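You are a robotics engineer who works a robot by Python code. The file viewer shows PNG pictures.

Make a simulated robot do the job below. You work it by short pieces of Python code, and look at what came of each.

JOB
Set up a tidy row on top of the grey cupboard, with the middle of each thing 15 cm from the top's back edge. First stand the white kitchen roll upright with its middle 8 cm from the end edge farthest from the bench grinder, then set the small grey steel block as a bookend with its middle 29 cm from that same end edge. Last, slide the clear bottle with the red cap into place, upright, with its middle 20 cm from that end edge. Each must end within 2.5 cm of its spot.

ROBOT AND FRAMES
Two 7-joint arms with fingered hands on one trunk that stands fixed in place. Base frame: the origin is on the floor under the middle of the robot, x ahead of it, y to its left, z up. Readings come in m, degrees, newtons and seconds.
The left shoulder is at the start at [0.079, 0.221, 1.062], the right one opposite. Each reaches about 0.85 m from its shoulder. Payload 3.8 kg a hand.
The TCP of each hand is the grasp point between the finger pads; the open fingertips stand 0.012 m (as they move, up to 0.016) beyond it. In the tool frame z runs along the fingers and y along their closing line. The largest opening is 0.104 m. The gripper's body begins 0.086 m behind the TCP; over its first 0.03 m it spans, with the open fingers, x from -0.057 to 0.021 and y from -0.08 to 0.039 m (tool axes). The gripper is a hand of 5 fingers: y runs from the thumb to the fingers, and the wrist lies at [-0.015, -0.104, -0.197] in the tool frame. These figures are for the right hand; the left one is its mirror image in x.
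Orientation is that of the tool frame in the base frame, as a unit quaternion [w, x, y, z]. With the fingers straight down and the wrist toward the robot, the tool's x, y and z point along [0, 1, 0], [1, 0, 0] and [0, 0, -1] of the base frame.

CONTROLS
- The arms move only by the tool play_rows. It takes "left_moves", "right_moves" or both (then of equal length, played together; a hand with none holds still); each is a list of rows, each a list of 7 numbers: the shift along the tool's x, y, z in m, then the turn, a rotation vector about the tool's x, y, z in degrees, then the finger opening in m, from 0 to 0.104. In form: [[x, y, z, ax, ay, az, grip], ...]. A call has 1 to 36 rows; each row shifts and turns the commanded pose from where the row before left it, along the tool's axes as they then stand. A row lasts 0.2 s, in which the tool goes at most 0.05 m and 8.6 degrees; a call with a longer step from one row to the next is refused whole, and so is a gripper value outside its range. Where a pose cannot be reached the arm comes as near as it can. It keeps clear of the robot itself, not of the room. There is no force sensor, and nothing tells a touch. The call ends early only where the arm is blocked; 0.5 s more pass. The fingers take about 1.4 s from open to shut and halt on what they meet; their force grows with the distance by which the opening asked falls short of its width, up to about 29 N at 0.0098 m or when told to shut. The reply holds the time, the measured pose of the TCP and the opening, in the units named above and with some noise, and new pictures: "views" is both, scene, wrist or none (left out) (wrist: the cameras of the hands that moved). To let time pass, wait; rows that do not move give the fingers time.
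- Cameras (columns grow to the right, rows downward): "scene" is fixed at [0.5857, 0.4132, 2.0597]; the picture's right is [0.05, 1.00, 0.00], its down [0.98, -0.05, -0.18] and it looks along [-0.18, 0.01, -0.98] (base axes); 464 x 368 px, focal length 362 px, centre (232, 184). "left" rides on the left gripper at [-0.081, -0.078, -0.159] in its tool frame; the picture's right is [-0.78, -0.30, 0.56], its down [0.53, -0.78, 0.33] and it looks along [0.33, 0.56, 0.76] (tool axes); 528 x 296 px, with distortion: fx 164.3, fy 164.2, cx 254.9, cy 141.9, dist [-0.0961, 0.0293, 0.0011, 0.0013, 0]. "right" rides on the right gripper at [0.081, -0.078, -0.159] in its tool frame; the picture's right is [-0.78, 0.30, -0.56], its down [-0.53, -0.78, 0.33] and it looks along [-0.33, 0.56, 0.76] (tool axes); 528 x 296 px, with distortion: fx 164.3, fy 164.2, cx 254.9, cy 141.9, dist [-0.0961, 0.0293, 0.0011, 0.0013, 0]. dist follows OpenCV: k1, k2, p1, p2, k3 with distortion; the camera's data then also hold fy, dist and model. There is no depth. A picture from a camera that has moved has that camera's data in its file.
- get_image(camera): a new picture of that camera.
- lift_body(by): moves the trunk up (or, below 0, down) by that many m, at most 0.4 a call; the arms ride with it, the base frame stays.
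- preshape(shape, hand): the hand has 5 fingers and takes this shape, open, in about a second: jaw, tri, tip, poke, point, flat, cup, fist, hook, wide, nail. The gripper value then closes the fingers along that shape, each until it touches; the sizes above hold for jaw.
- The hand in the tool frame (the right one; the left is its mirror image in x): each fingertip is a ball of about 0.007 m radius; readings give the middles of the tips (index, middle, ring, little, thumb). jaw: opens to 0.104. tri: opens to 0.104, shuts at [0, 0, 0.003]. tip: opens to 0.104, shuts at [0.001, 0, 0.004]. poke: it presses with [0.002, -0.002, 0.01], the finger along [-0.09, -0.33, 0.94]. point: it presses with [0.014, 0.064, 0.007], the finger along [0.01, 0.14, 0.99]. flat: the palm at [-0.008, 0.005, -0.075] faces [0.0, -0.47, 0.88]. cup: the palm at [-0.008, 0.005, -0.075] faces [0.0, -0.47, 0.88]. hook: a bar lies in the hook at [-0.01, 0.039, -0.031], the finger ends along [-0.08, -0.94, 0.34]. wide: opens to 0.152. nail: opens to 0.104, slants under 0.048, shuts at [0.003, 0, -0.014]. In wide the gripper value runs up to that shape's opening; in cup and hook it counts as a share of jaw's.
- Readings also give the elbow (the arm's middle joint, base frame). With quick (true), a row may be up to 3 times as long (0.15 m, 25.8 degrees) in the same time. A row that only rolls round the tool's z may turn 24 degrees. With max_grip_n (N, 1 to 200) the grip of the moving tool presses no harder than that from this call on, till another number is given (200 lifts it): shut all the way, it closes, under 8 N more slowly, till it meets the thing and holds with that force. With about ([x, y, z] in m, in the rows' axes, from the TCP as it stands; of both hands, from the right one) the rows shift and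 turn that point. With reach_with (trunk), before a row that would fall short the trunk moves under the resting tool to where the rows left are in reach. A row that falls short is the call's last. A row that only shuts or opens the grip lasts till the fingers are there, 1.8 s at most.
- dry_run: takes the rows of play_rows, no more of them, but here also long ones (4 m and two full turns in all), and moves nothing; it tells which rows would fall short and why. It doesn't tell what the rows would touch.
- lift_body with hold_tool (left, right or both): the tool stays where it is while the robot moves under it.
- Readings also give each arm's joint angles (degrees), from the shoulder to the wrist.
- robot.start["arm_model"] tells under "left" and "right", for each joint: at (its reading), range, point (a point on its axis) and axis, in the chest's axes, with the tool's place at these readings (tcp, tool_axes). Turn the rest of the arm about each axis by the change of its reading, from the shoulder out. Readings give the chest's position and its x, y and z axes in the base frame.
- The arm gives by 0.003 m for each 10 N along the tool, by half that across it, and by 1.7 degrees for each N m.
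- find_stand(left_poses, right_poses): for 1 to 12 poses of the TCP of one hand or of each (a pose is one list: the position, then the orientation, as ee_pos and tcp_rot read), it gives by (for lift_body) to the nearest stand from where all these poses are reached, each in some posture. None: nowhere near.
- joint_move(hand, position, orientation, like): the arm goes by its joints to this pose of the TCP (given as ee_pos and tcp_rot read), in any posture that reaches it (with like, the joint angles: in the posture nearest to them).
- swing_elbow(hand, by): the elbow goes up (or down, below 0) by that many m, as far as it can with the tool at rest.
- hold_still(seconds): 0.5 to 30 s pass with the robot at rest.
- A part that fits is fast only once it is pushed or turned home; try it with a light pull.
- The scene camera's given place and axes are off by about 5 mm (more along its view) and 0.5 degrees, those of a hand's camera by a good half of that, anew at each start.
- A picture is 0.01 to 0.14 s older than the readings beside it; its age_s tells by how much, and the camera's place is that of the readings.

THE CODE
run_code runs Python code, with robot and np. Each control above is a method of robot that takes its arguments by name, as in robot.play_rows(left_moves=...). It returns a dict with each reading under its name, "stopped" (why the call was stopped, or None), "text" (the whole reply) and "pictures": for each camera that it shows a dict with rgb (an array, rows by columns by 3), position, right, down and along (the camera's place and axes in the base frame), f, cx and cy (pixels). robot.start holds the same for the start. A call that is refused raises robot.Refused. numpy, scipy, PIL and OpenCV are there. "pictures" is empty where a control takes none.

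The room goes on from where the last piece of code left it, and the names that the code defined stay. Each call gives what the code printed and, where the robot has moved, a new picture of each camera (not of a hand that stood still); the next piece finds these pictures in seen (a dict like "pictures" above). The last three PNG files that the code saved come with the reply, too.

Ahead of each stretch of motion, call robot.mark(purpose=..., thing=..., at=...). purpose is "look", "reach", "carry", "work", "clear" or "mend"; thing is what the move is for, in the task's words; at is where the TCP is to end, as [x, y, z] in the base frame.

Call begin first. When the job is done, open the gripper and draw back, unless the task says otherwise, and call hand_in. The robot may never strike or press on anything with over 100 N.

Request:
begin()

```text
The code runs in /workdir/runs/start0.
time: 0.0
left_ee_pos: [0.335, 0.4845, 1.104]
left_tcp_rot: [0.001, 0.708, 0.706, 0.0]
left_opening: 0.1034
left_shape: jaw
left_fingertips: [[-0.0053, 0.0574, 0.0031], [0.0111, 0.0587, 0.0044], [0.0283, 0.0603, -0.0003], [0.0426, 0.0568, -0.0195], [-0.0001, -0.0591, 0.0023]]
left_joint angles: [0.2, 74.5, 75.2, 112.1, 89.4, -115.2, 7.8]
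left_elbow: [0.0768, 0.5085, 1.0113]
right_ee_pos: [0.4604, 0.0412, 1.1136]
right_tcp_rot: [0.0, 0.707, 0.707, 0.0]
right_opening: 0.1035
right_shape: jaw
right_fingertips: [[0.0058, 0.0582, 0.0038], [-0.0115, 0.0589, 0.0044], [-0.0277, 0.0586, -0.0007], [-0.043, 0.0567, -0.0187], [0.0001, -0.059, 0.0019]]
right_joint angles: [130.2, 17.3, -73.5, 99.3, -98.4, 104.6, -100.6]
right_elbow: [0.3333, -0.2829, 1.1967]
trunk travel left (down, up): [-0.15, 0.306]
chest position: [0.0403, 0.0001, 1.0704]
chest axes: [[0.97, -0.0002, -0.243], [0.0002, 1.0, -0.0001], [0.243, 0.0001, 0.97]]
at 0 s; pictures: scene, right, left
```

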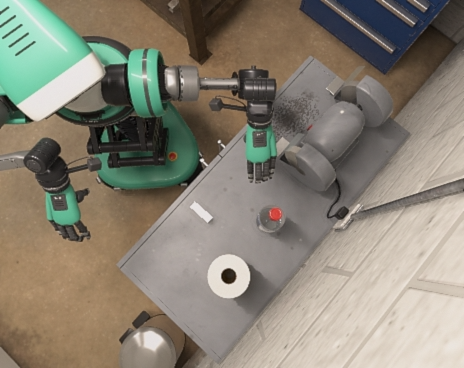

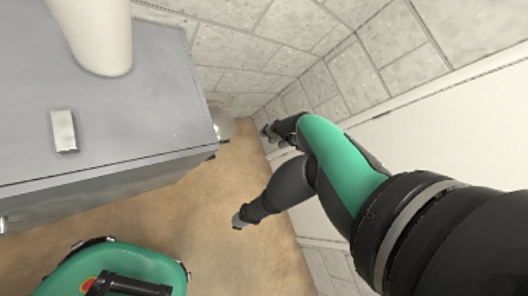

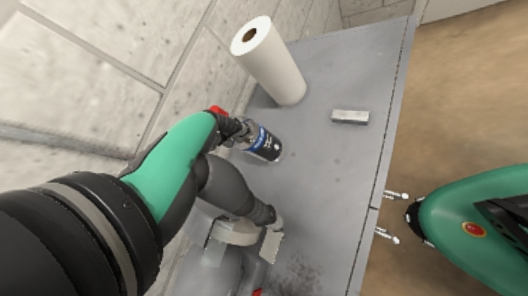

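```python
import numpy as np, cv2
from PIL import Image
print(robot.start.keys())
print(robot.start['text'])
for k,p in robot.start['pictures'].items():
    print(k, {a:b for a,b in p.items() if a!='rgb'})
print(robot.start['arm_model'])
P0=robot.start['pictures']
def save(p,name,scale=3,box=None):
    im=p['rgb'] if isinstance(p,dict) else p
    if box: im=im[box[1]:box[3],box[0]:box[2]]
    im=cv2.resize(im,None,fx=scale,fy=scale,interpolation=cv2.INTER_CUBIC)
    Image.fromarray(im).save(name)
save(P0['scene'],'s.png',3);save(P0['left'],'l.png',3);save(P0['right'],'r.png',3)
```

```text
dict_keys(['stopped', 'text', 'time', 'left_ee_pos', 'left_tcp_rot', 'left_opening', 'left_shape', 'left_fingertips', 'left_joint angles', 'left_elbow', 'right_ee_pos', 'right_tcp_rot', 'right_opening', 'right_shape', 'right_fingertips', 'right_joint angles', 'right_elbow', 'trunk travel left (down, up)', 'chest position', 'chest axes', 'pictures', 'arm_model'])
time: 0.0
left_ee_pos: [0.335, 0.4845, 1.104]
left_tcp_rot: [0.001, 0.708, 0.706, 0.0]
left_opening: 0.1034
left_shape: jaw
left_fingertips: [[-0.0053, 0.0574, 0.0031], [0.0111, 0.0587, 0.0044], [0.0283, 0.0603, -0.0003], [0.0426, 0.0568, -0.0195], [-0.0001, -0.0591, 0.0023]]
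left_joint angles: [0.2, 74.5, 75.2, 112.1, 89.4, -115.2, 7.8]
left_elbow: [0.0768, 0.5085, 1.0113]
right_ee_pos: [0.4604, 0.0412, 1.1136]
right_tcp_rot: [0.0, 0.707, 0.707, 0.0]
right_opening: 0.1035
right_shape: jaw
right_fingertips: [[0.0058, 0.0582, 0.0038], [-0.0115, 0.0589, 0.0044], [-0.0277, 0.0586, -0.0007], [-0.043, 0.0567, -0.0187], [0.0001, -0.059, 0.0019]]
right_joint angles: [130.2, 17.3, -73.5, 99.3, -98.4, 104.6, -100.6]
right_elbow: [0.3333, -0.2829, 1.1967]
trunk travel left (down, up): [-0.15, 0.306]
chest position: [0.0403, 0.0001, 1.0704]
chest axes: [[0.97, -0.0002, -0.243], [0.0002, 1.0, -0.0001], [0.243, 0.0001, 0.97]]
scene {'position': array([0.5857, 0.4132, 2.0597]), 'right': array([0.0512, 0.9987, 0.    ]), 'down': array([ 0.982 , -0.0503, -0.1823]), 'along': array([-0.182 ,  0.0093, -0.9832]), 'f': 362.2, 'cx': 232.0, 'cy': 184.0, 'age_s': 0.088}
right {'position': array([0.3817, 0.1233, 1.2738]), 'right': array([ 0.2961, -0.7761,  0.5568]), 'down': array([-0.7777, -0.5343, -0.3311]), 'along': array([ 0.5545, -0.335 , -0.7617]), 'f': 164.3, 'cx': 254.9, 'cy': 141.9, 'fy': 164.2, 'dist': array([-0.0961,  0.0293,  0.0011,  0.0013,  0.    ]), 'model': 'radial', 'age_s': 0.088}
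left {'position': array([0.2555, 0.4048, 1.2631]), 'right': array([-0.2973, -0.7764, -0.5556]), 'down': array([-0.7768,  0.5351, -0.332 ]), 'along': array([ 0.5551,  0.3328, -0.7623]), 'f': 164.3, 'cx': 254.9, 'cy': 141.9, 'fy': 164.2, 'dist': array([-0.0961,  0.0293,  0.0011,  0.0013,  0.    ]), 'model': 'radial', 'age_s': 0.086}
{'left': {'at': [0.21, 74.45, 75.21, 112.13, 89.44, -115.17, 7.81], 'range': [[-66.0, 170.0], [-23.0, 147.0], [-147.0, 147.0], [2.0, 144.0], [-164.0, 164.0], [-115.0, 115.0], [-172.0, 172.0]], 'point': [[0.0397, 0.1519, 0.0002], [0.0397, 0.221, 0.0002], [0.0398, 0.3054, -0.0232], [0.0474, 0.51, -0.0504], [0.0747, 0.5263, 0.0539], [0.1266, 0.4989, 0.2691], [0.1693, 0.4989, 0.2345]], 'axis': [[0.0, -1.0, -0.0001], [1.0, 0.0, 0.004], [-0.001, -0.9634, 0.2679], [0.9678, -0.0684, -0.2421], [-0.2327, 0.123, -0.9647], [-0.0863, -0.9907, -0.1054], [-0.7778, 0.0009, 0.6285]], 'slides': [False, False, False, False, False, False, False], 'tcp': [0.2758, 0.4837, 0.1031], 'tool_axes': [[0.0009, 1.0, -0.0003], [0.97, -0.0008, 0.2429], [0.2429, -0.0005, -0.97]]}, 'right': {'at': [130.17, 17.35, -73.45, 99.35, -98.38, 104.62, -100.56], 'range': [[-66.0, 170.0], [-23.0, 147.0], [-147.0, 147.0], [2.0, 144.0], [-164.0, 164.0], [-115.0, 115.0], [-172.0, 172.0]], 'point': [[0.0397, -0.1522, 0.0002], [0.0397, -0.2212, 0.0002], [0.1036, -0.2474, 0.0541], [0.2537, -0.2813, 0.1919], [0.2663, -0.1857, 0.243], [0.2474, 0.0264, 0.3091], [0.2902, 0.0264, 0.2746]], 'axis': [[0.0, -1.0, -0.0001], [0.6452, 0.0001, -0.764], [0.7293, -0.2982, 0.6158], [-0.6833, -0.272, 0.6775], [-0.0844, 0.9512, 0.2967], [-0.6179, 0.1837, -0.7645], [0.7777, -0.0002, -0.6286]], 'slides': [False, False, False, False, False, False, False], 'tcp': [0.3966, 0.0414, 0.1432], 'tool_axes': [[0.0004, 1.0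, 0.0002], [0.9701, -0.0005, 0.2428], [0.2428, 0.0001, -0.9701]]}}
at 0 s; pictures: s.png, l.png, r.png
```

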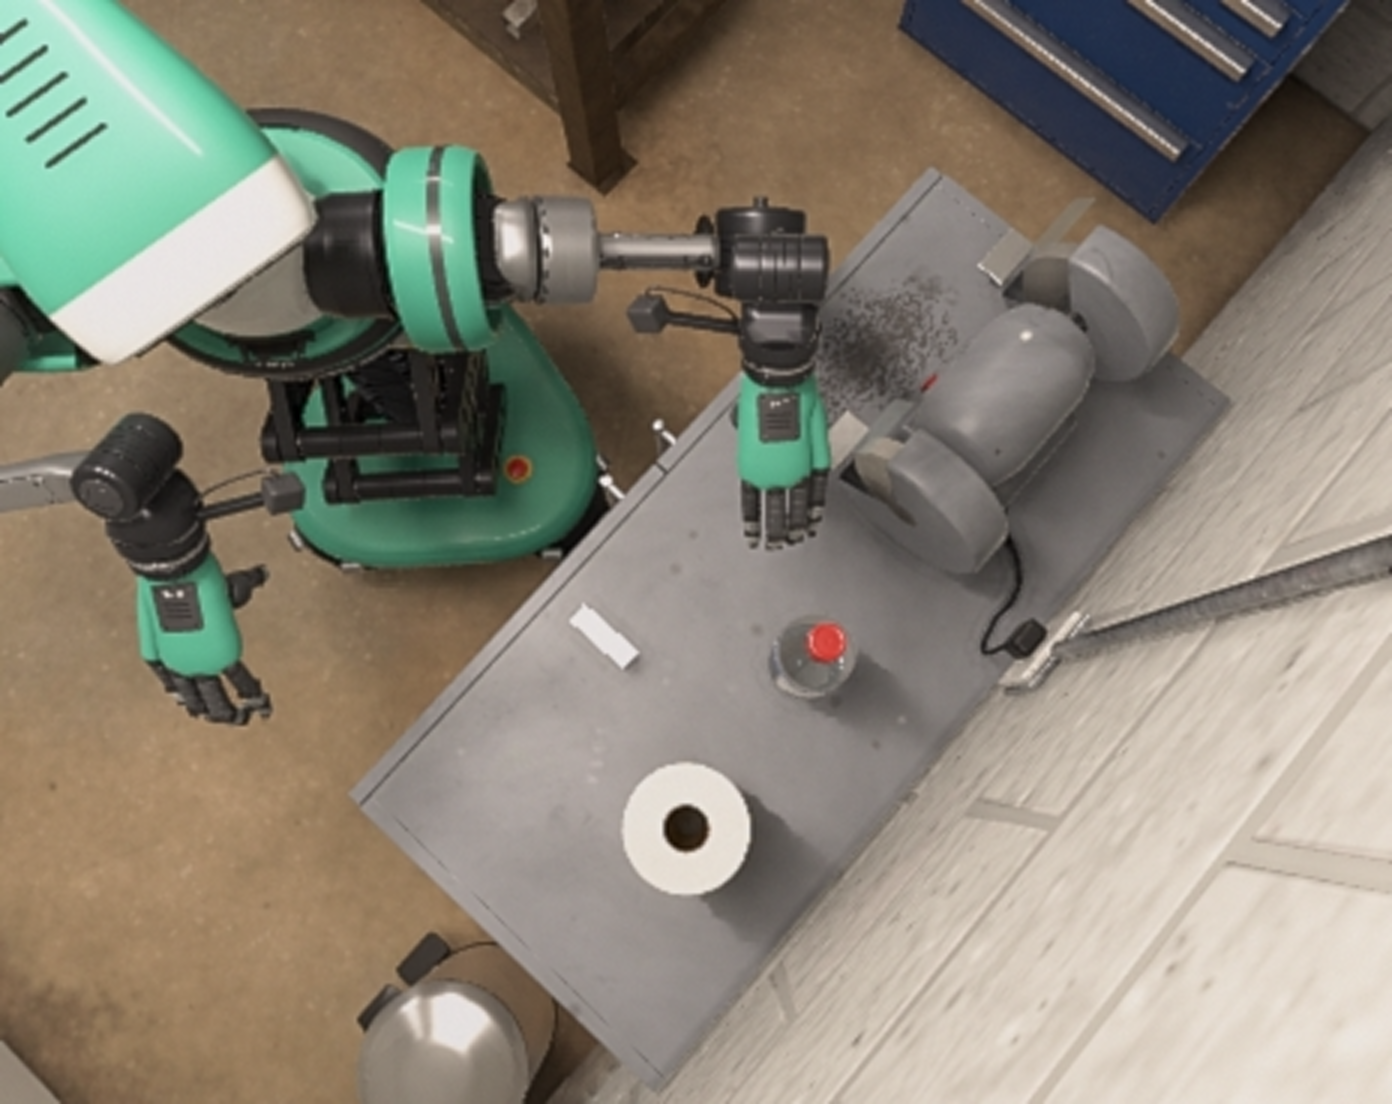

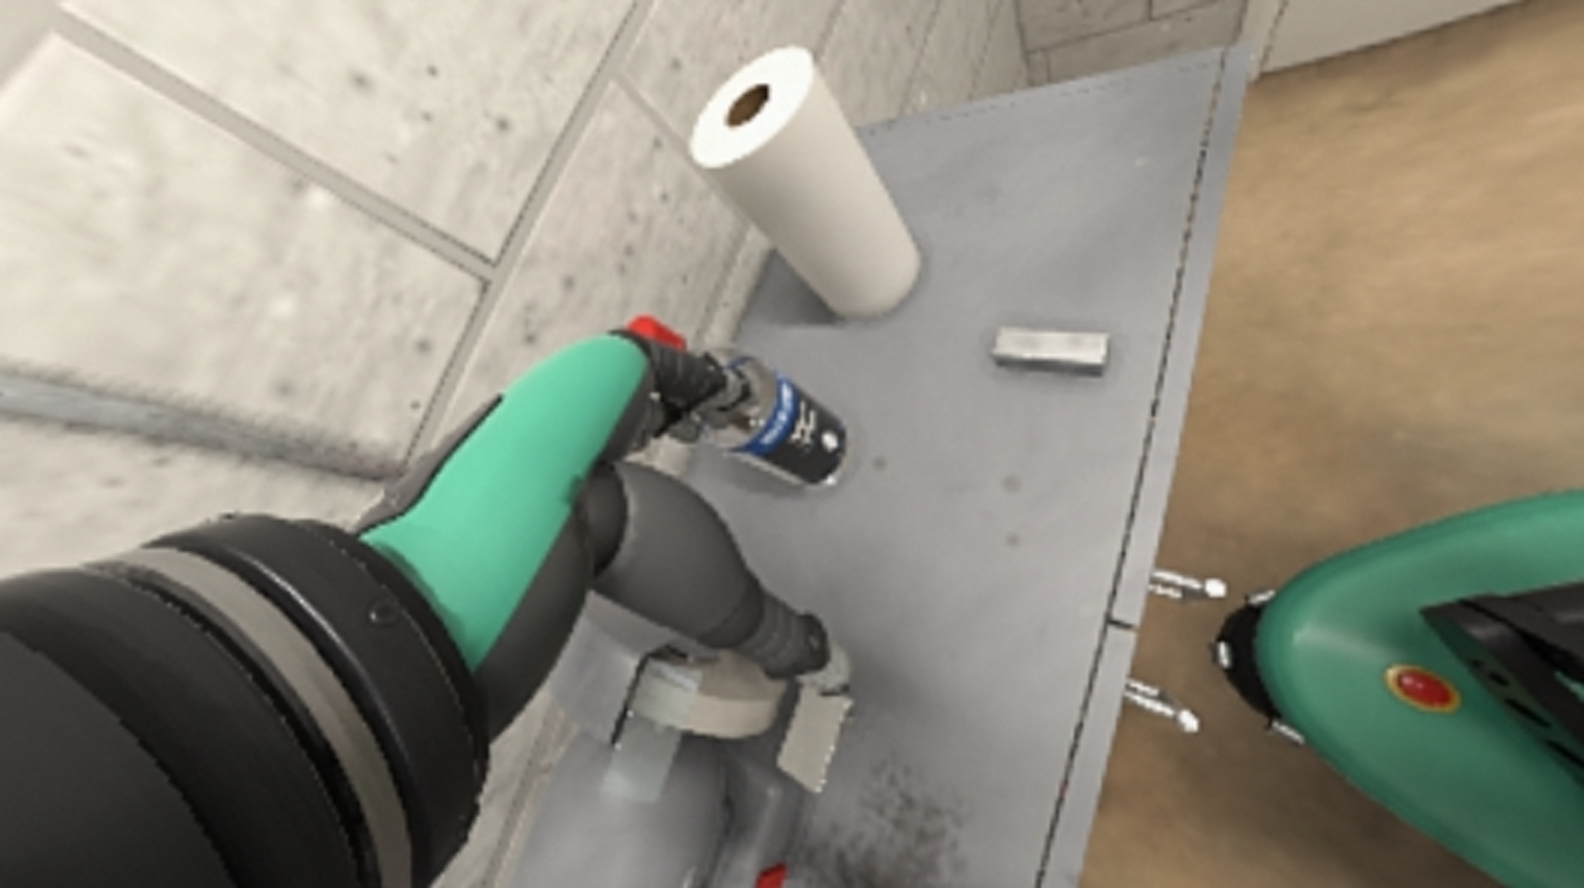

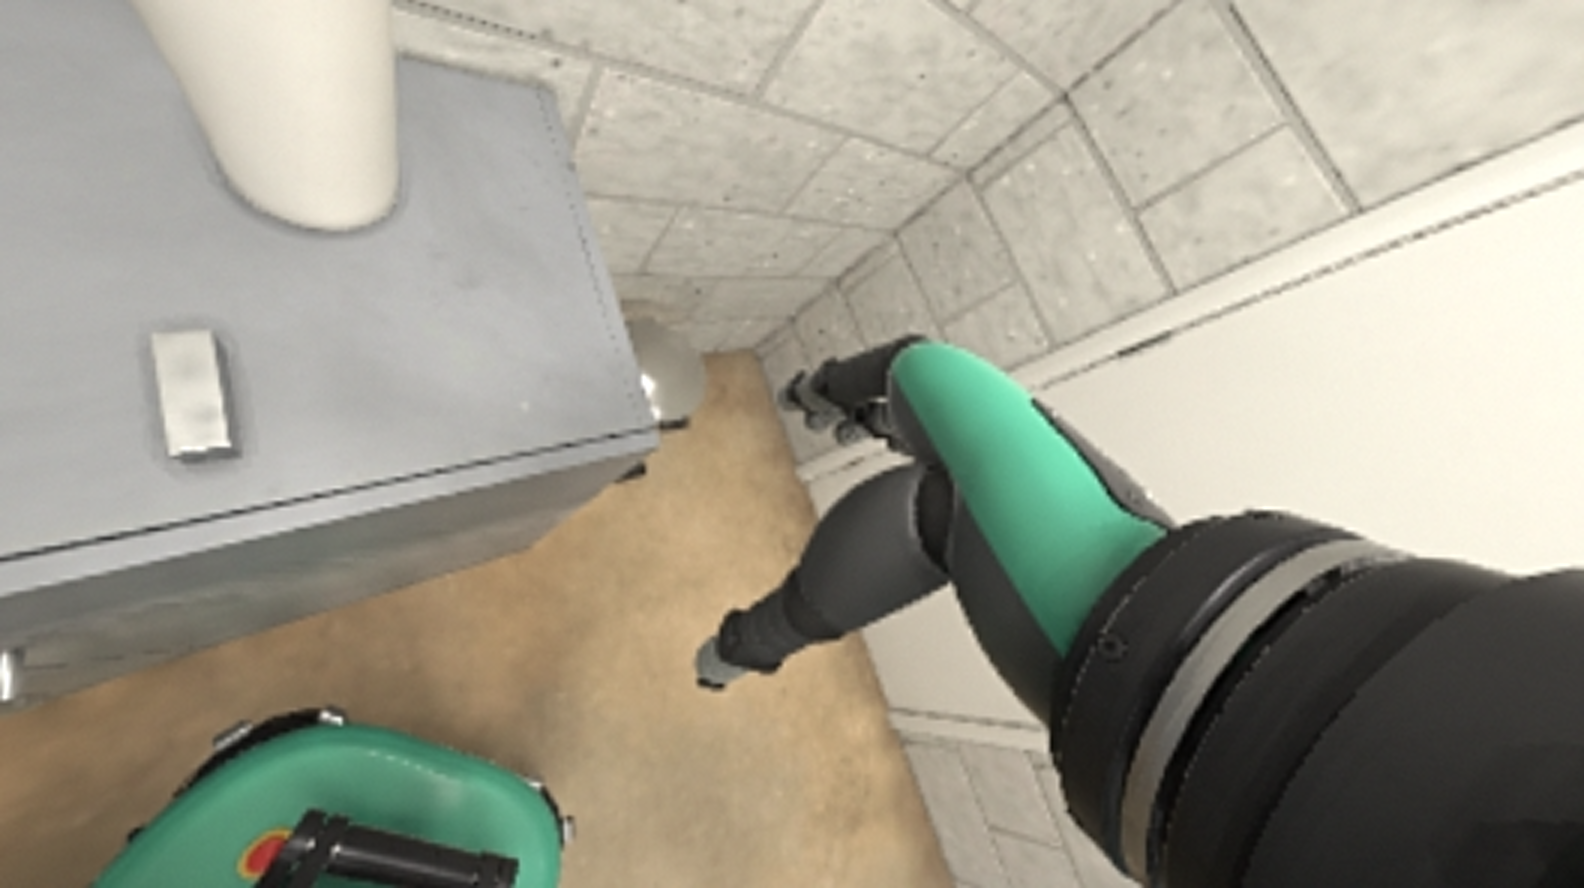

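```python
def avg(cam,n=6):
    ims=[]
    for i in range(n):
        r=robot.get_image(camera=cam)
        p=r['pictures'][cam]
        ims.append(p['rgb'].astype(float))
    p=dict(p); p['rgb']=np.clip(np.mean(ims,0),0,255).astype(np.uint8)
    return p
A={c:avg(c) for c in ['scene','left','right']}
def ray(p,u,v):
    fy=p.get('fy',p['f'])
    if 'dist' in p:
        K=np.array([[p['f'],0,p['cx']],[0,fy,p['cy']],[0,0,1]])
        xy=cv2.undistortPointsIter(np.array([[[u,v]]],float),K,np.array(p['dist']),None,None,(cv2.TERM_CRITERIA_COUNT|cv2.TERM_CRITERIA_EPS,100,1e-9))[0,0]
    else: xy=((u-p['cx'])/p['f'],(v-p['cy'])/fy)
    d=np.array(p['along'])+xy[0]*np.array(p['right'])+xy[1]*np.array(p['down'])
    return np.array(p['position']),d/np.linalg.norm(d)
def proj(p,X):
    X=np.atleast_2d(X)-p['position']
    x=X@p['right']/(X@p['along']); y=X@p['down']/(X@p['along'])
    if 'dist' in p:
        k1,k2,p1,p2,k3=p['dist']; r2=x*x+y*y
        g=1+k1*r2+k2*r2**2+k3*r2**3
        x,y=x*g+2*p1*x*y+p2*(r2+2*x*x), y*g+p1*(r2+2*y*y)+2*p2*x*y
    return np.stack([p['cx']+p['f']*x,p['cy']+p.get('fy',p['f'])*y],1)
def onz(p,u,v,z):
    o,d=ray(p,u,v); return o+d*(z-o[2])/d[2]
def tri(obs):
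    M=np.zeros((3,3));b=np.zeros(3);rs=[]
    for p,u,v in obs:
        o,d=ray(p,u,v);N=np.eye(3)-np.outer(d,d);M+=N;b+=N@o;rs.append((o,N))
    X=np.linalg.solve(M,b)
    return X,[round(float(np.linalg.norm(N@(X-o))),4) for o,N in rs]
def crop(p,box,s=8,grid=10):
    im=p['rgb'][box[1]:box[3],box[0]:box[2]]
    im=cv2.resize(im,None,fx=s,fy=s,interpolation=cv2.INTER_CUBIC).copy()
    for u in range((box[0]+grid-1)//grid*grid,box[2],grid):
        x=int((u-box[0]+.5)*s); cv2.line(im,(x,0),(x,8),(255,0,0),1); cv2.putText(im,str(u),(x-12,22),0,0.4,(255,0,0),1)
    for v in range((box[1]+grid-1)//grid*grid,box[3],grid):
        y=int((v-box[1]+.5)*s); cv2.line(im,(0,y),(8,y),(255,0,0),1); cv2.putText(im,str(v),(10,y+4),0,0.4,(255,0,0),1)
    return im
Image.fromarray(crop(A['scene'],(110,180,310,368),6)).save('s.png')
Image.fromarray(crop(A['left'],(200,0,430,180),6)).save('l.png')
Image.fromarray(crop(A['right'],(0,0,240,200),6)).save('r.png')
```

```text
at 0 s; pictures: s.png, l.png, r.png
```

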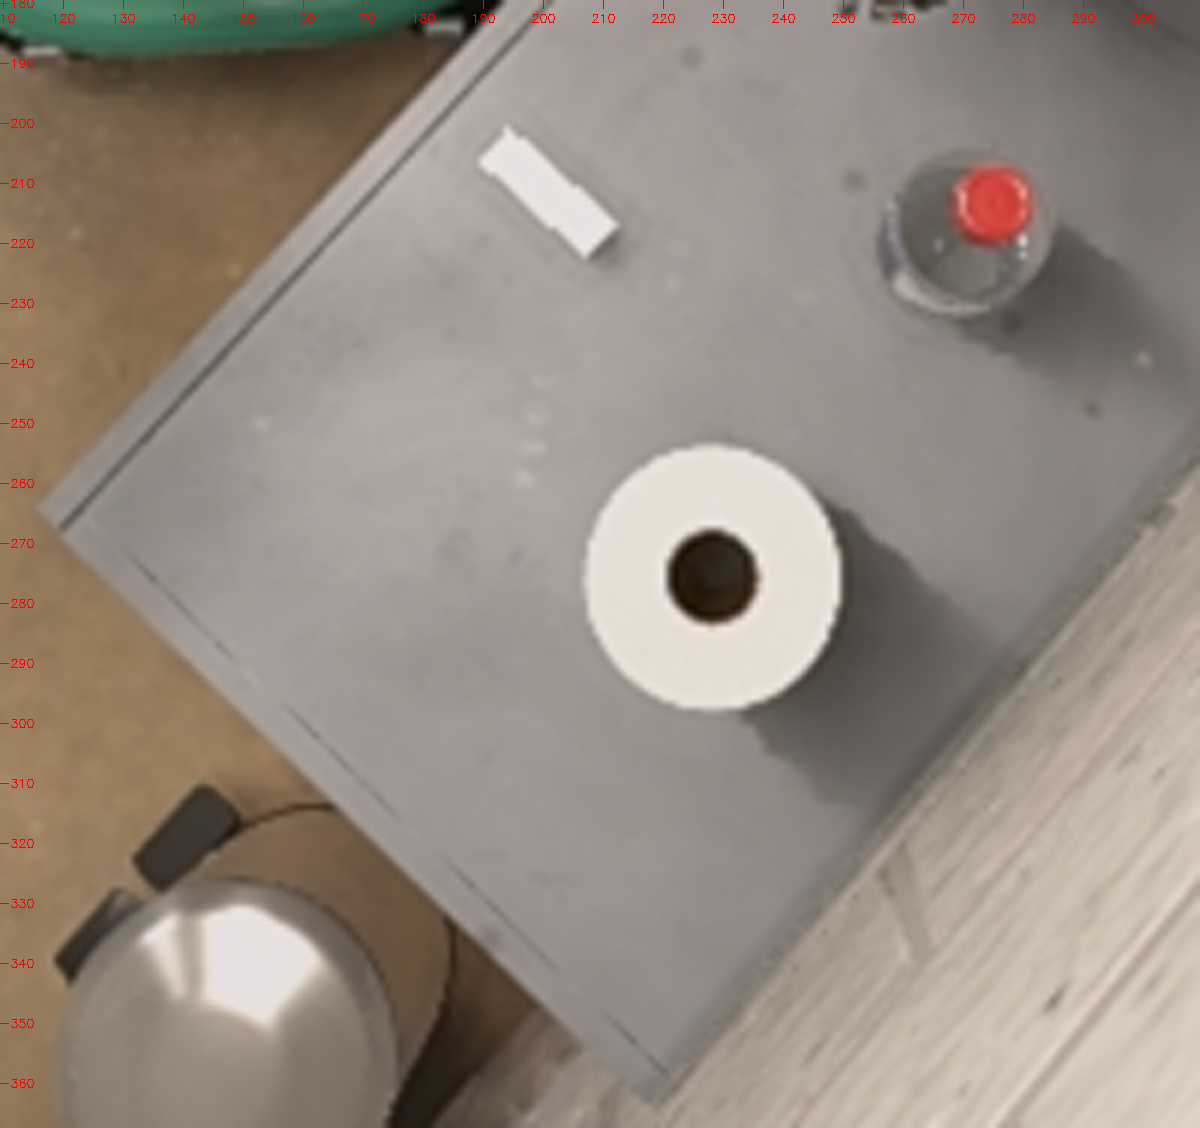

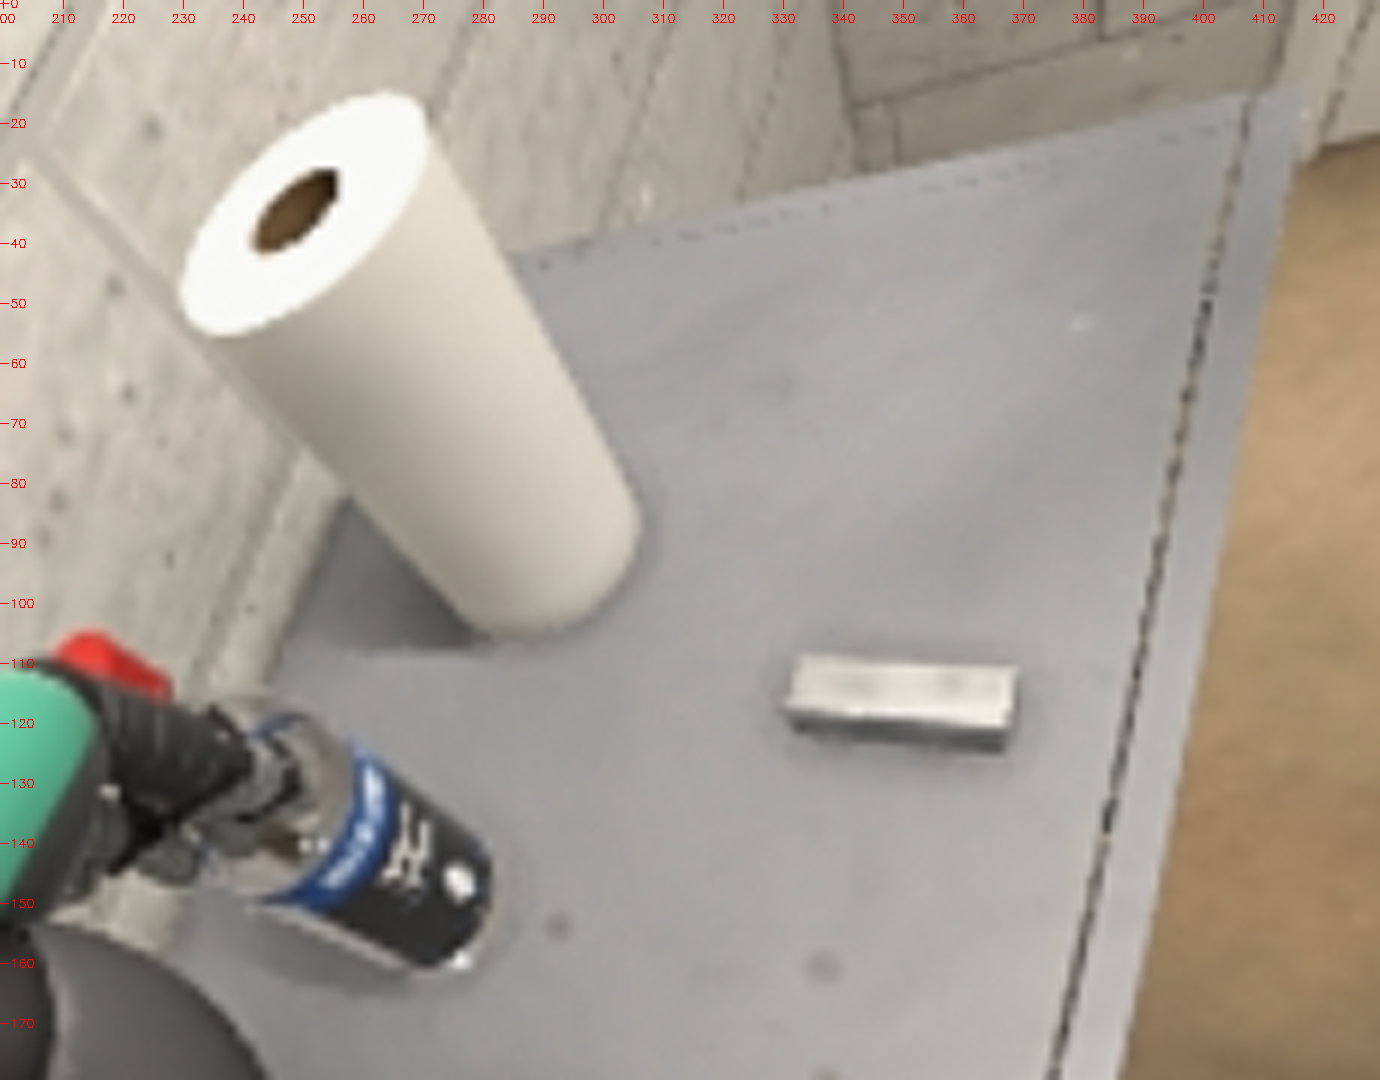

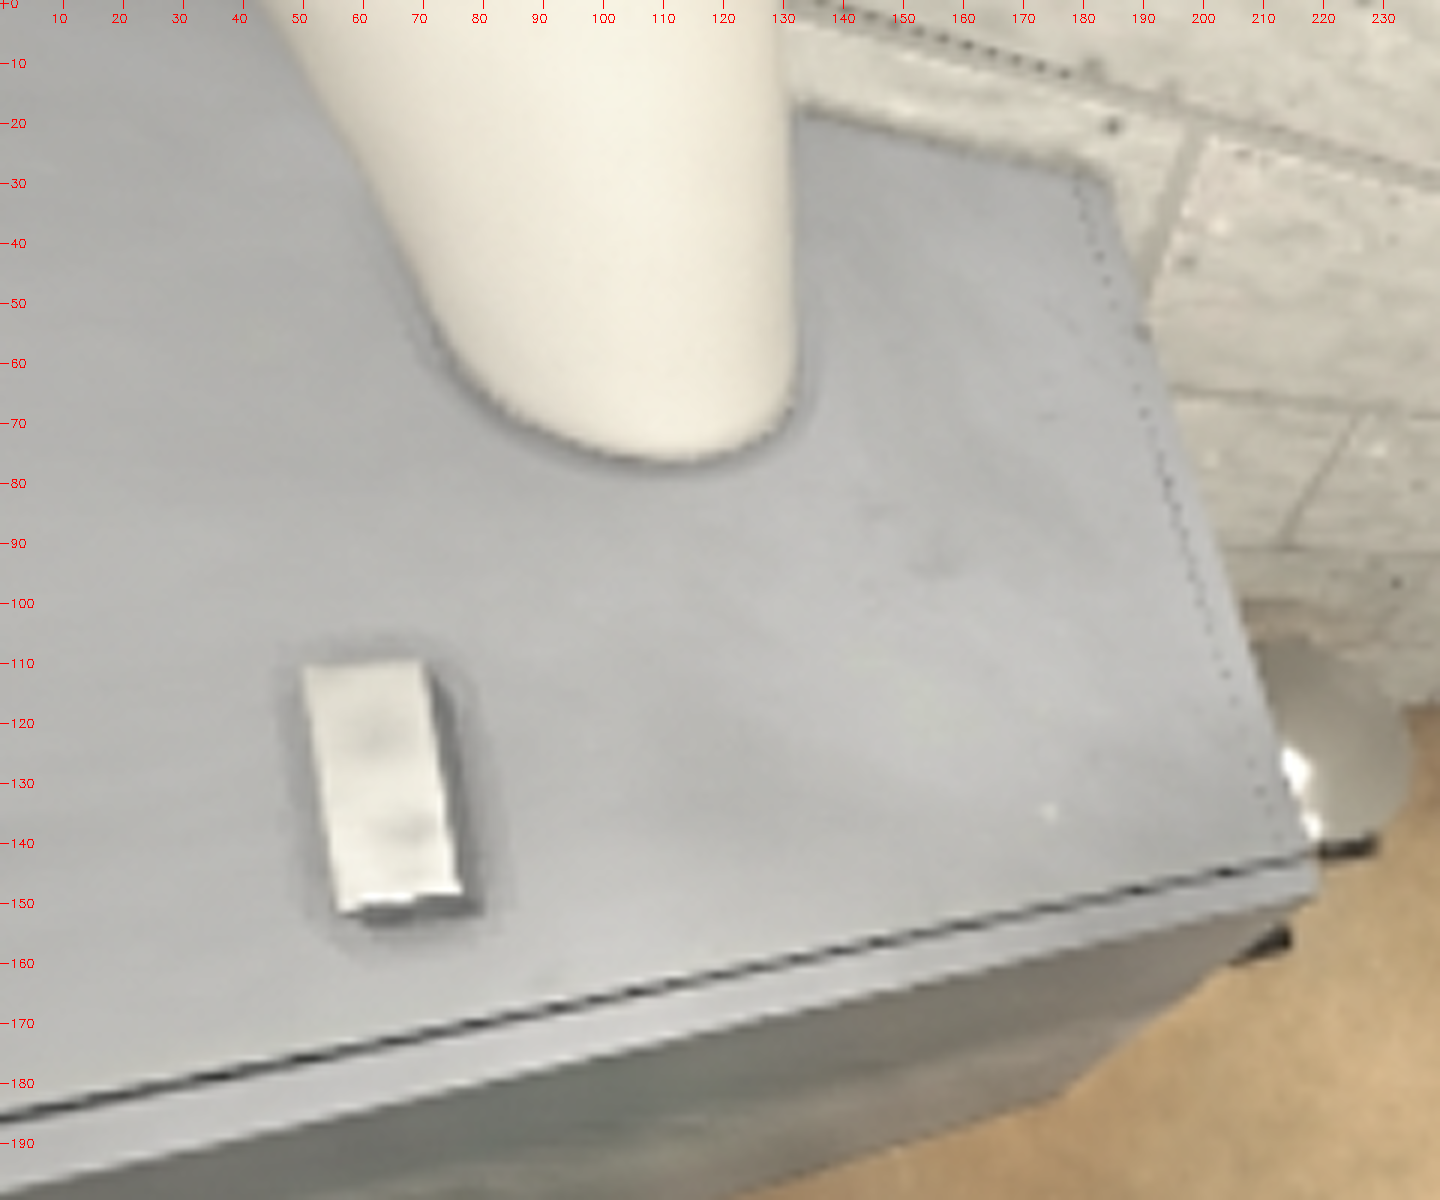

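```python
S,L,R=A['scene'],A['left'],A['right']
def cs(x,y): return (S,110+x/6-.5,180+y/6-.5)
def cl(x,y): return (L,200+x/6-.5,y/6-.5)
def cr(x,y): return (R,x/6-.5,y/6-.5)
np.set_printoptions(precision=4,suppress=True)
F={
'front corner':[cs(37,510),cl(1306,87),cr(1321,888)],
'gap corner':[cs(60,530),cl(1248,98),cr(1312,853)],
'back corner':[cs(657,1103),cr(1108,180)],
'white spot':[cs(262,424),cl(1081,323),cr(1049,811)],
'spot1':[cs(853,179),cl(558,926)],
'spot2':[cs(691,57),cl(823,966)],
'roll top':[cs(713,577),cl(296,211)],
'blk a (front,grinder side)':[cs(508,127),cl(1010,727),cr(338,912)],
'blk b (front,end side)':[cs(478,160),cl(1019,668),cr(461,890)],
'blk c (back,end side)':[cs(588,260),cl(797,653),cr(421,660)],
'blk d (back,grinder side)':[cs(620,227),cl(785,708),cr(302,667)],
'cap':[cs(993,203),cl(112,668)],
}
T={}
for k,v in F.items():
    T[k]=tri(v); print(k,*T[k])
```

```text
front corner [0.6087 0.0305 0.8388] [0.0021, 0.0002, 0.0022]
gap corner [0.6204 0.044  0.8422] [0.0018, 0.0002, 0.0016]
back corner [0.9301 0.3531 0.8406] [0.0019, 0.0019]
white spot [0.5683 0.1552 0.8437] [0.0021, 0.0008, 0.0022]
spot1 [0.4506 0.4891 0.8498] [0.0031, 0.0031]
spot2 [0.3768 0.4018 0.845 ] [0.0029, 0.0029]
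roll top [0.6486 0.4023 1.0785] [0.0021, 0.0021]
blk a (front,grinder side) [0.4138 0.2984 0.8679] [0.0024, 0.0016, 0.0015]
blk b (front,end side) [0.4319 0.2817 0.8688] [0.0026, 0.0018, 0.0011]
blk c (back,end side) [0.4895 0.3398 0.8694] [0.0024, 0.0024, 0.0023]
blk d (back,grinder side) [0.4721 0.3574 0.8664] [0.002, 0.002, 0.0021]
cap [0.4925 0.532  1.0865] [0.0021, 0.0021]
at 0 s; pictures: none, as the robot has not moved
```

```python
ZT=0.843
def overlay(p,box,s,curves):
    im=crop(p,box,s)
    for pts,col in curves:
        pts=np.array(pts)
        if np.any((pts-p['position'])@p['along']<0.03): continue
        q=(proj(p,pts)-np.array(box[:2])+.5)*s
        cv2.polylines(im,[np.round(q*8).astype(np.int32)],False,col,1,cv2.LINE_AA,3)
    return im
def circ(c,r,z):
    a=np.linspace(0,2*np.pi,60); return np.stack([c[0]+r*np.cos(a),c[1]+r*np.sin(a),np.full(60,z)],1)
def seg(a,b): return np.linspace(a,b,30)
# scene corners on the plane
for n,(x,y) in dict(fr=(351,795),br=(655,1090),fl=(934,168),bl=(1231,402)).items():
    print(n,onz(S,x/3-.5,y/3-.5,ZT))
print(onz(*cs(37,510),ZT),onz(*cs(657,1103),ZT),onz(*cs(1200,452),ZT),onz(*cr(1108,180),ZT),onz(*cr(795,103),ZT),onz(*cl(350,500),ZT),onz(*cl(268,680),ZT))
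print('grinder guard', tri([(S,840/3,477/3),(L,790/3,760/3)]))
print('bracket', tri([(S,1050/3,655/3),(L,405/3,478/3)]))
rollc=np.array([0.6486,0.4023]); botc=np.array([0.490,0.533])
curves=[(circ(rollc,0.056,ZT),(255,0,0)),(circ(rollc,0.056,1.0785),(255,0,0)),
 (circ(botc,0.041,ZT),(0,255,0)),(circ(botc,0.041,ZT+0.08),(0,255,0)),(circ(botc,0.041,ZT+0.15),(0,255,255)),(circ(botc,0.017,1.095),(0,255,0))]
Image.fromarray(overlay(S,(180,150,360,320),7,curves)).save('s.png')
Image.fromarray(overlay(L,(190,0,380,180),7,curves)).save('l.png')
Image.fromarray(overlay(R,(0,0,240,200),5,curves)).save('r.png')
```

```text
fr [0.6094 0.0325 0.843 ]
br [0.9268 0.3513 0.843 ]
fl [-0.1021  0.7371  0.843 ]
bl [0.2125 1.0568 0.843 ]
[0.6092 0.0297 0.843 ] [0.9284 0.3549 0.843 ] [0.6108 0.6677 0.843 ] [0.9284 0.3504 0.843 ] [0.8211 0.463  0.843 ] [0.7929 0.4847 0.843 ] [0.7045 0.5866 0.843 ]
grinder guard (array([0.2789, 0.5934, 0.9465]), [0.0301, 0.0301])
bracket (array([0.5058, 0.7312, 1.1318]), [0.017, 0.017])
at 0 s; pictures: s.png, l.png, r.png
```

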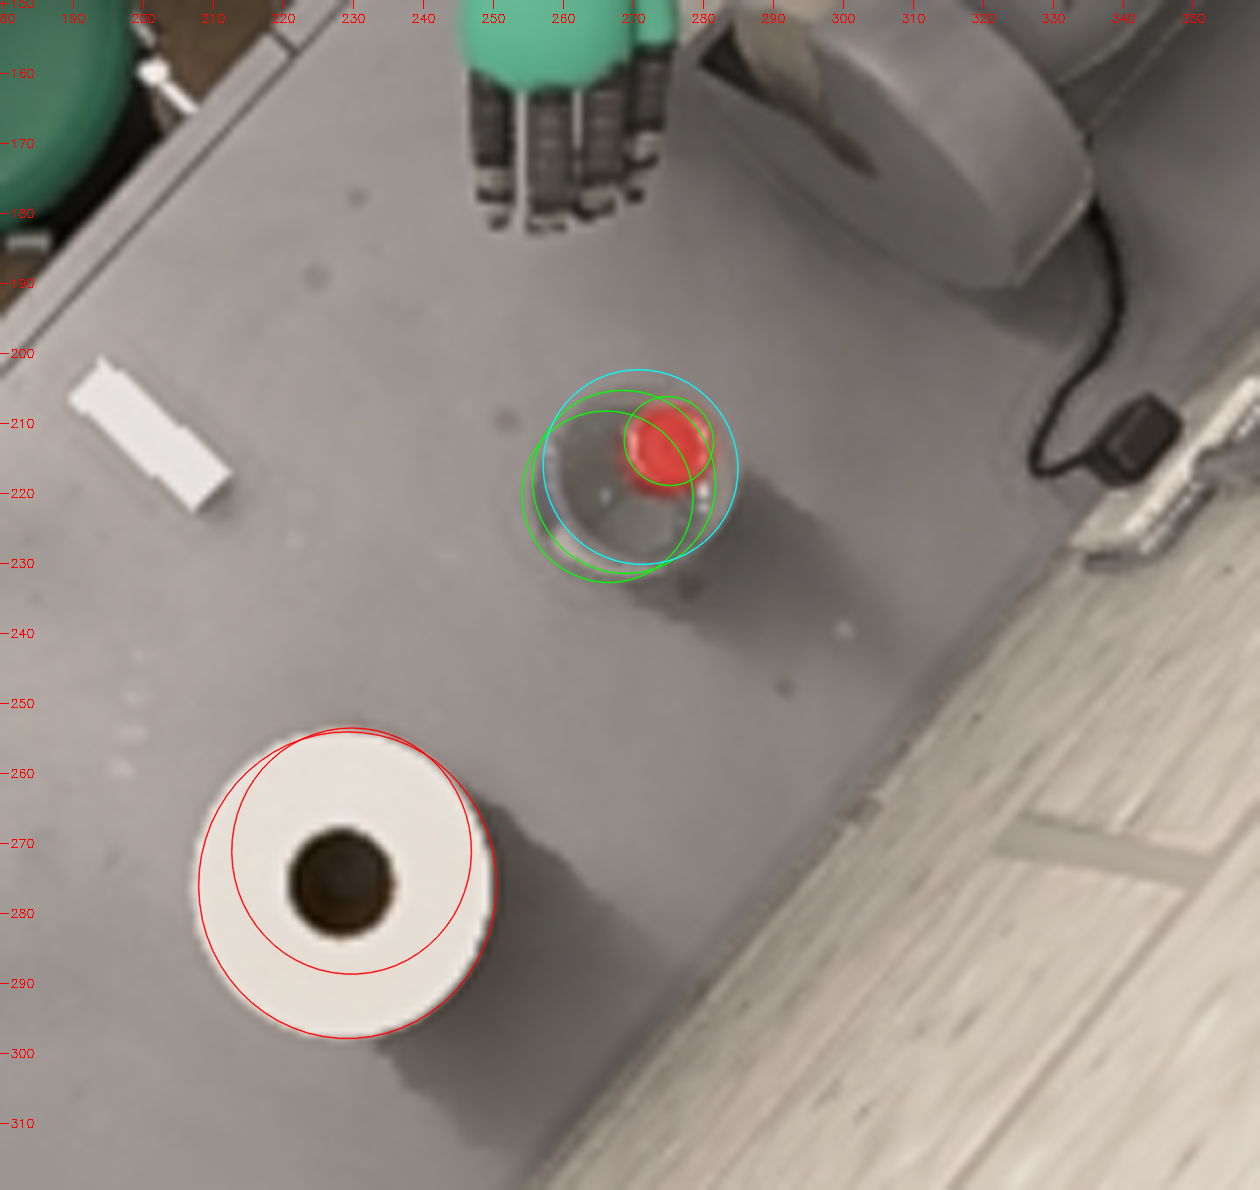

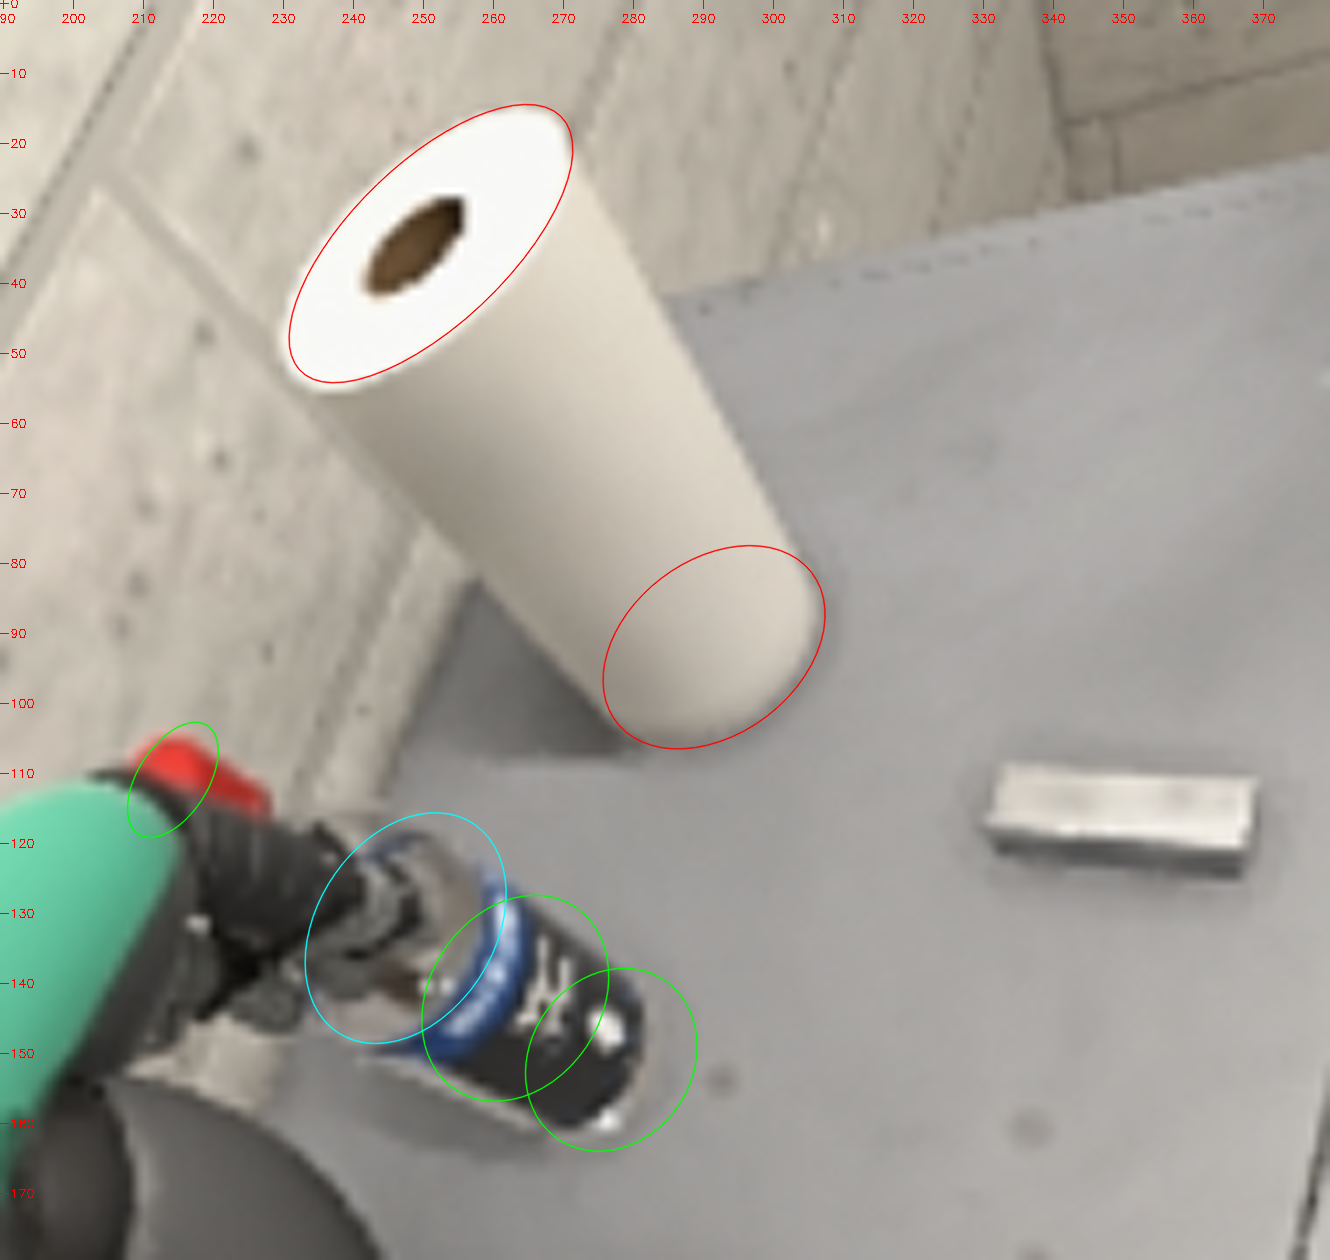

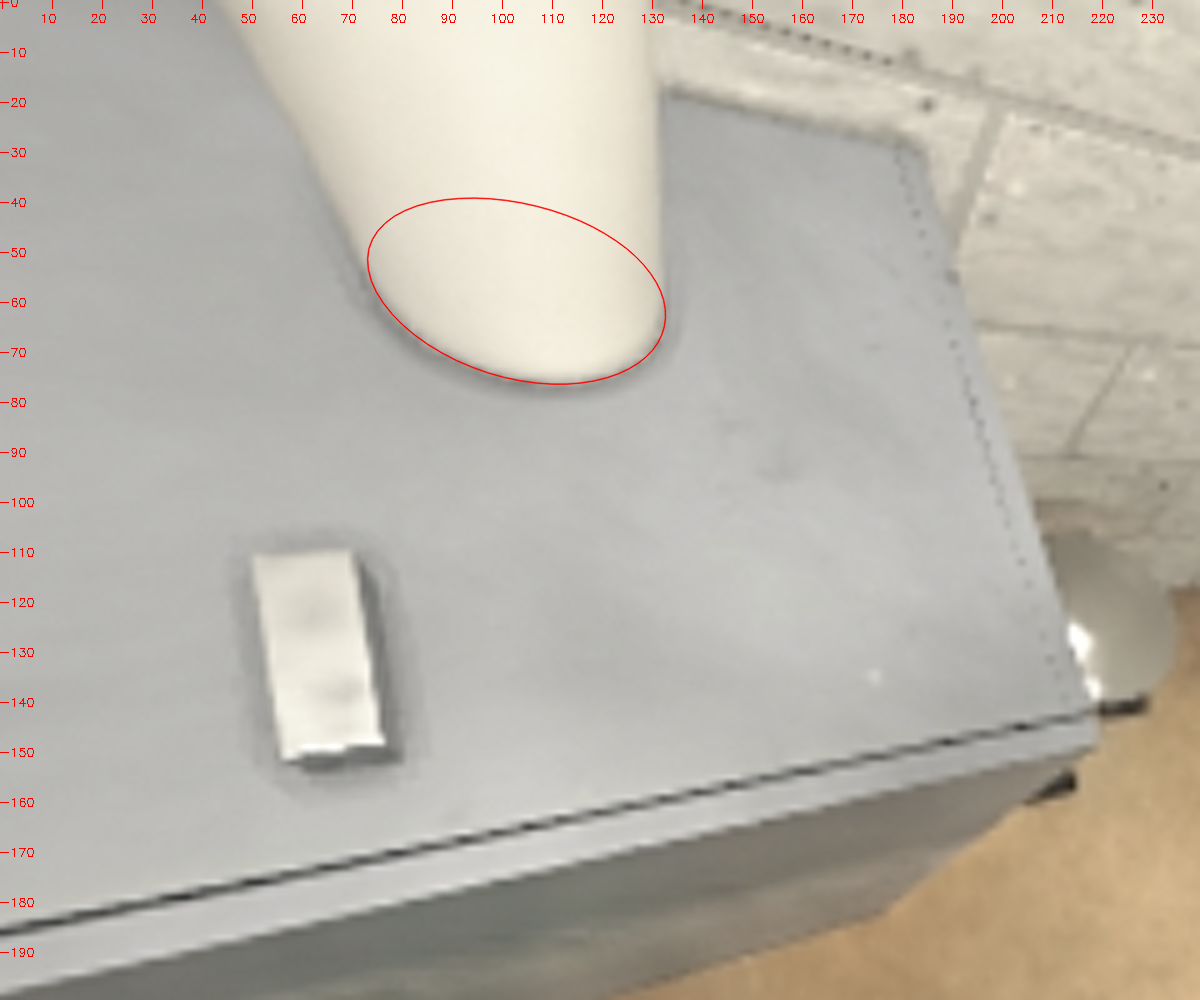

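```python
from scipy.spatial.transform import Rotation as Rot, Slerp
from scipy.interpolate import PchipInterpolator, CubicSpline
C=np.array([0.928,0.352]); U=np.array([-0.7115,0.7027]); V=np.array([-0.7027,-0.7115])
def uv2(u,v): return C+u*U+v*V
def touv(p): d=np.array(p[:2])-C; return np.array([d@U,d@V])
g_roll,g_bot,g_blk=uv2(.08,.15),uv2(.20,.15),uv2(.29,.15)
blkc=np.mean([T[k][0] for k in T if k.startswith('blk')],0)
botc=np.array([0.492,0.533])
print(g_roll,g_bot,g_blk,blkc,touv(rollc),touv(botc),touv(blkc))
def q2R(q): return Rot.from_quat([q[1],q[2],q[3],q[0]])
def R2q(r): q=r.as_quat(); return [q[3],q[0],q[1],q[2]]
def side(th,pitch=0):
    # left hand, index up; z heads th, pitched down about the closing line
    t=np.radians(th);p=np.radians(pitch)
    y=np.array([-np.sin(t),np.cos(t),0]); z=np.array([np.cos(t)*np.cos(p),np.sin(t)*np.cos(p),-np.sin(p)])
    return Rot.from_matrix(np.stack([np.cross(y,z),y,z],1))
def top(yaw): return side(yaw-90,90)
def pose(p,r): return [float(a) for a in p]+[float(a) for a in R2q(r)]
print(R2q(top(0)))
for name,ps in {
 'roll top':[pose([*rollc,1.045],top(15)),pose([*g_roll,1.045],top(5))],
 'roll side':[pose([*rollc,0.99],side(0,10)),pose([*g_roll,0.99],side(-15,10))],
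 'block':[pose([*blkc[:2],0.858],top(45)),pose([*g_blk,0.858],top(45))],
 'bottle':[pose([*botc,0.93],side(10,10)),pose([*uv2(.3,.28),0.93],side(-10,10)),pose([*g_bot,0.93],side(-20,10))]}.items():
    print(name,robot.find_stand(left_poses=ps))
st=robot.start
p0=np.array(st['left_ee_pos']);R0=q2R(st['left_tcp_rot'])
def row(p,r,p1,r1,g): return [*r.inv().apply(np.array(p1)-p),*np.degrees((r.inv()*r1).as_rotvec()),g]
print(robot.dry_run(left_moves=[row(p0,R0,[*rollc,1.12],top(15),.1),row([*rollc,1.12],top(15),[*g_roll,1.05],top(5),.1)]))
print(robot.dry_run(left_moves=[row(p0,R0,[0.55,0.38,1.0],side(0,10),.1),row([0.55,0.38,1.0],side(0,10),[*g_roll,0.99],side(-15,10),.1)]))
```

```text
[0.7657 0.3015] [0.6803 0.3858] [0.6163 0.4491] [0.4519 0.3193 0.8681] [0.2341 0.1605] [0.4374 0.1776] [0.3158 0.3578]
[np.float64(2.1648901405887332e-17), np.float64(0.7071067811865475), np.float64(0.7071067811865475), np.float64(-2.1648901405887332e-17)]
roll top {'stopped': None, 'text': 'by: None', 'by': None, 'pictures': {}}
roll side {'stopped': None, 'text': 'by: 0.0', 'by': 0.0, 'pictures': {}}
block {'stopped': None, 'text': 'by: 0.0', 'by': 0.0, 'pictures': {}}
bottle {'stopped': None, 'text': 'by: 0.0', 'by': 0.0, 'pictures': {}}
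{'stopped': None, 'text': 'left hand would fall short: row 2 (row 2: joint 2 at its end (1 is at the shoulder); short by 0.039 m and 2.0 degrees; another posture of the arm reaches the last pose; with reach_with the robot looks for a place from which the rows are in reach)\nleft fingertips at the last pose, as now bent (base frame): [[0.823, 0.301, 1.047], [0.822, 0.318, 1.046], [0.822, 0.335, 1.05], [0.817, 0.35, 1.069], [0.705, 0.297, 1.048]]', 'left hand would fall short': 'row 2 (row 2: joint 2 at its end (1 is at the shoulder); short by 0.039 m and 2.0 degrees; another posture of the arm reaches the last pose; with reach_with the robot looks for a place from which the rows are in reach)', 'left fingertips at the last pose, as now bent (base frame)': [[0.823, 0.301, 1.047], [0.822, 0.318, 1.046], [0.822, 0.335, 1.05], [0.817, 0.35, 1.069], [0.705, 0.297, 1.048]], 'pictures': {}}
{'stopped': None, 'text': 'left hand would fall short: row 1 (row 1: joint 4 at its end (1 is at the shoulder); short by 0.08 m and 36.0 degrees; another posture of the arm reaches the last pose; with reach_with the robot looks for a place from which the rows are in reach)\nleft fingertips at the last pose, as now bent (base frame): [[0.783, 0.357, 0.995], [0.781, 0.358, 0.978], [0.775, 0.361, 0.962], [0.753, 0.364, 0.951], [0.751, 0.244, 0.989]]', 'left hand would fall short': 'row 1 (row 1: joint 4 at its end (1 is at the shoulder); short by 0.08 m and 36.0 degrees; another posture of the arm reaches the last pose; with reach_with the robot looks for a place from which the rows are in reach)', 'left fingertips at the last pose, as now bent (base frame)': [[0.783, 0.357, 0.995], [0.781, 0.358, 0.978], [0.775, 0.361, 0.962], [0.753, 0.364, 0.951], [0.751, 0.244, 0.989]], 'pictures': {}}
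at 0 s; pictures: scene
```

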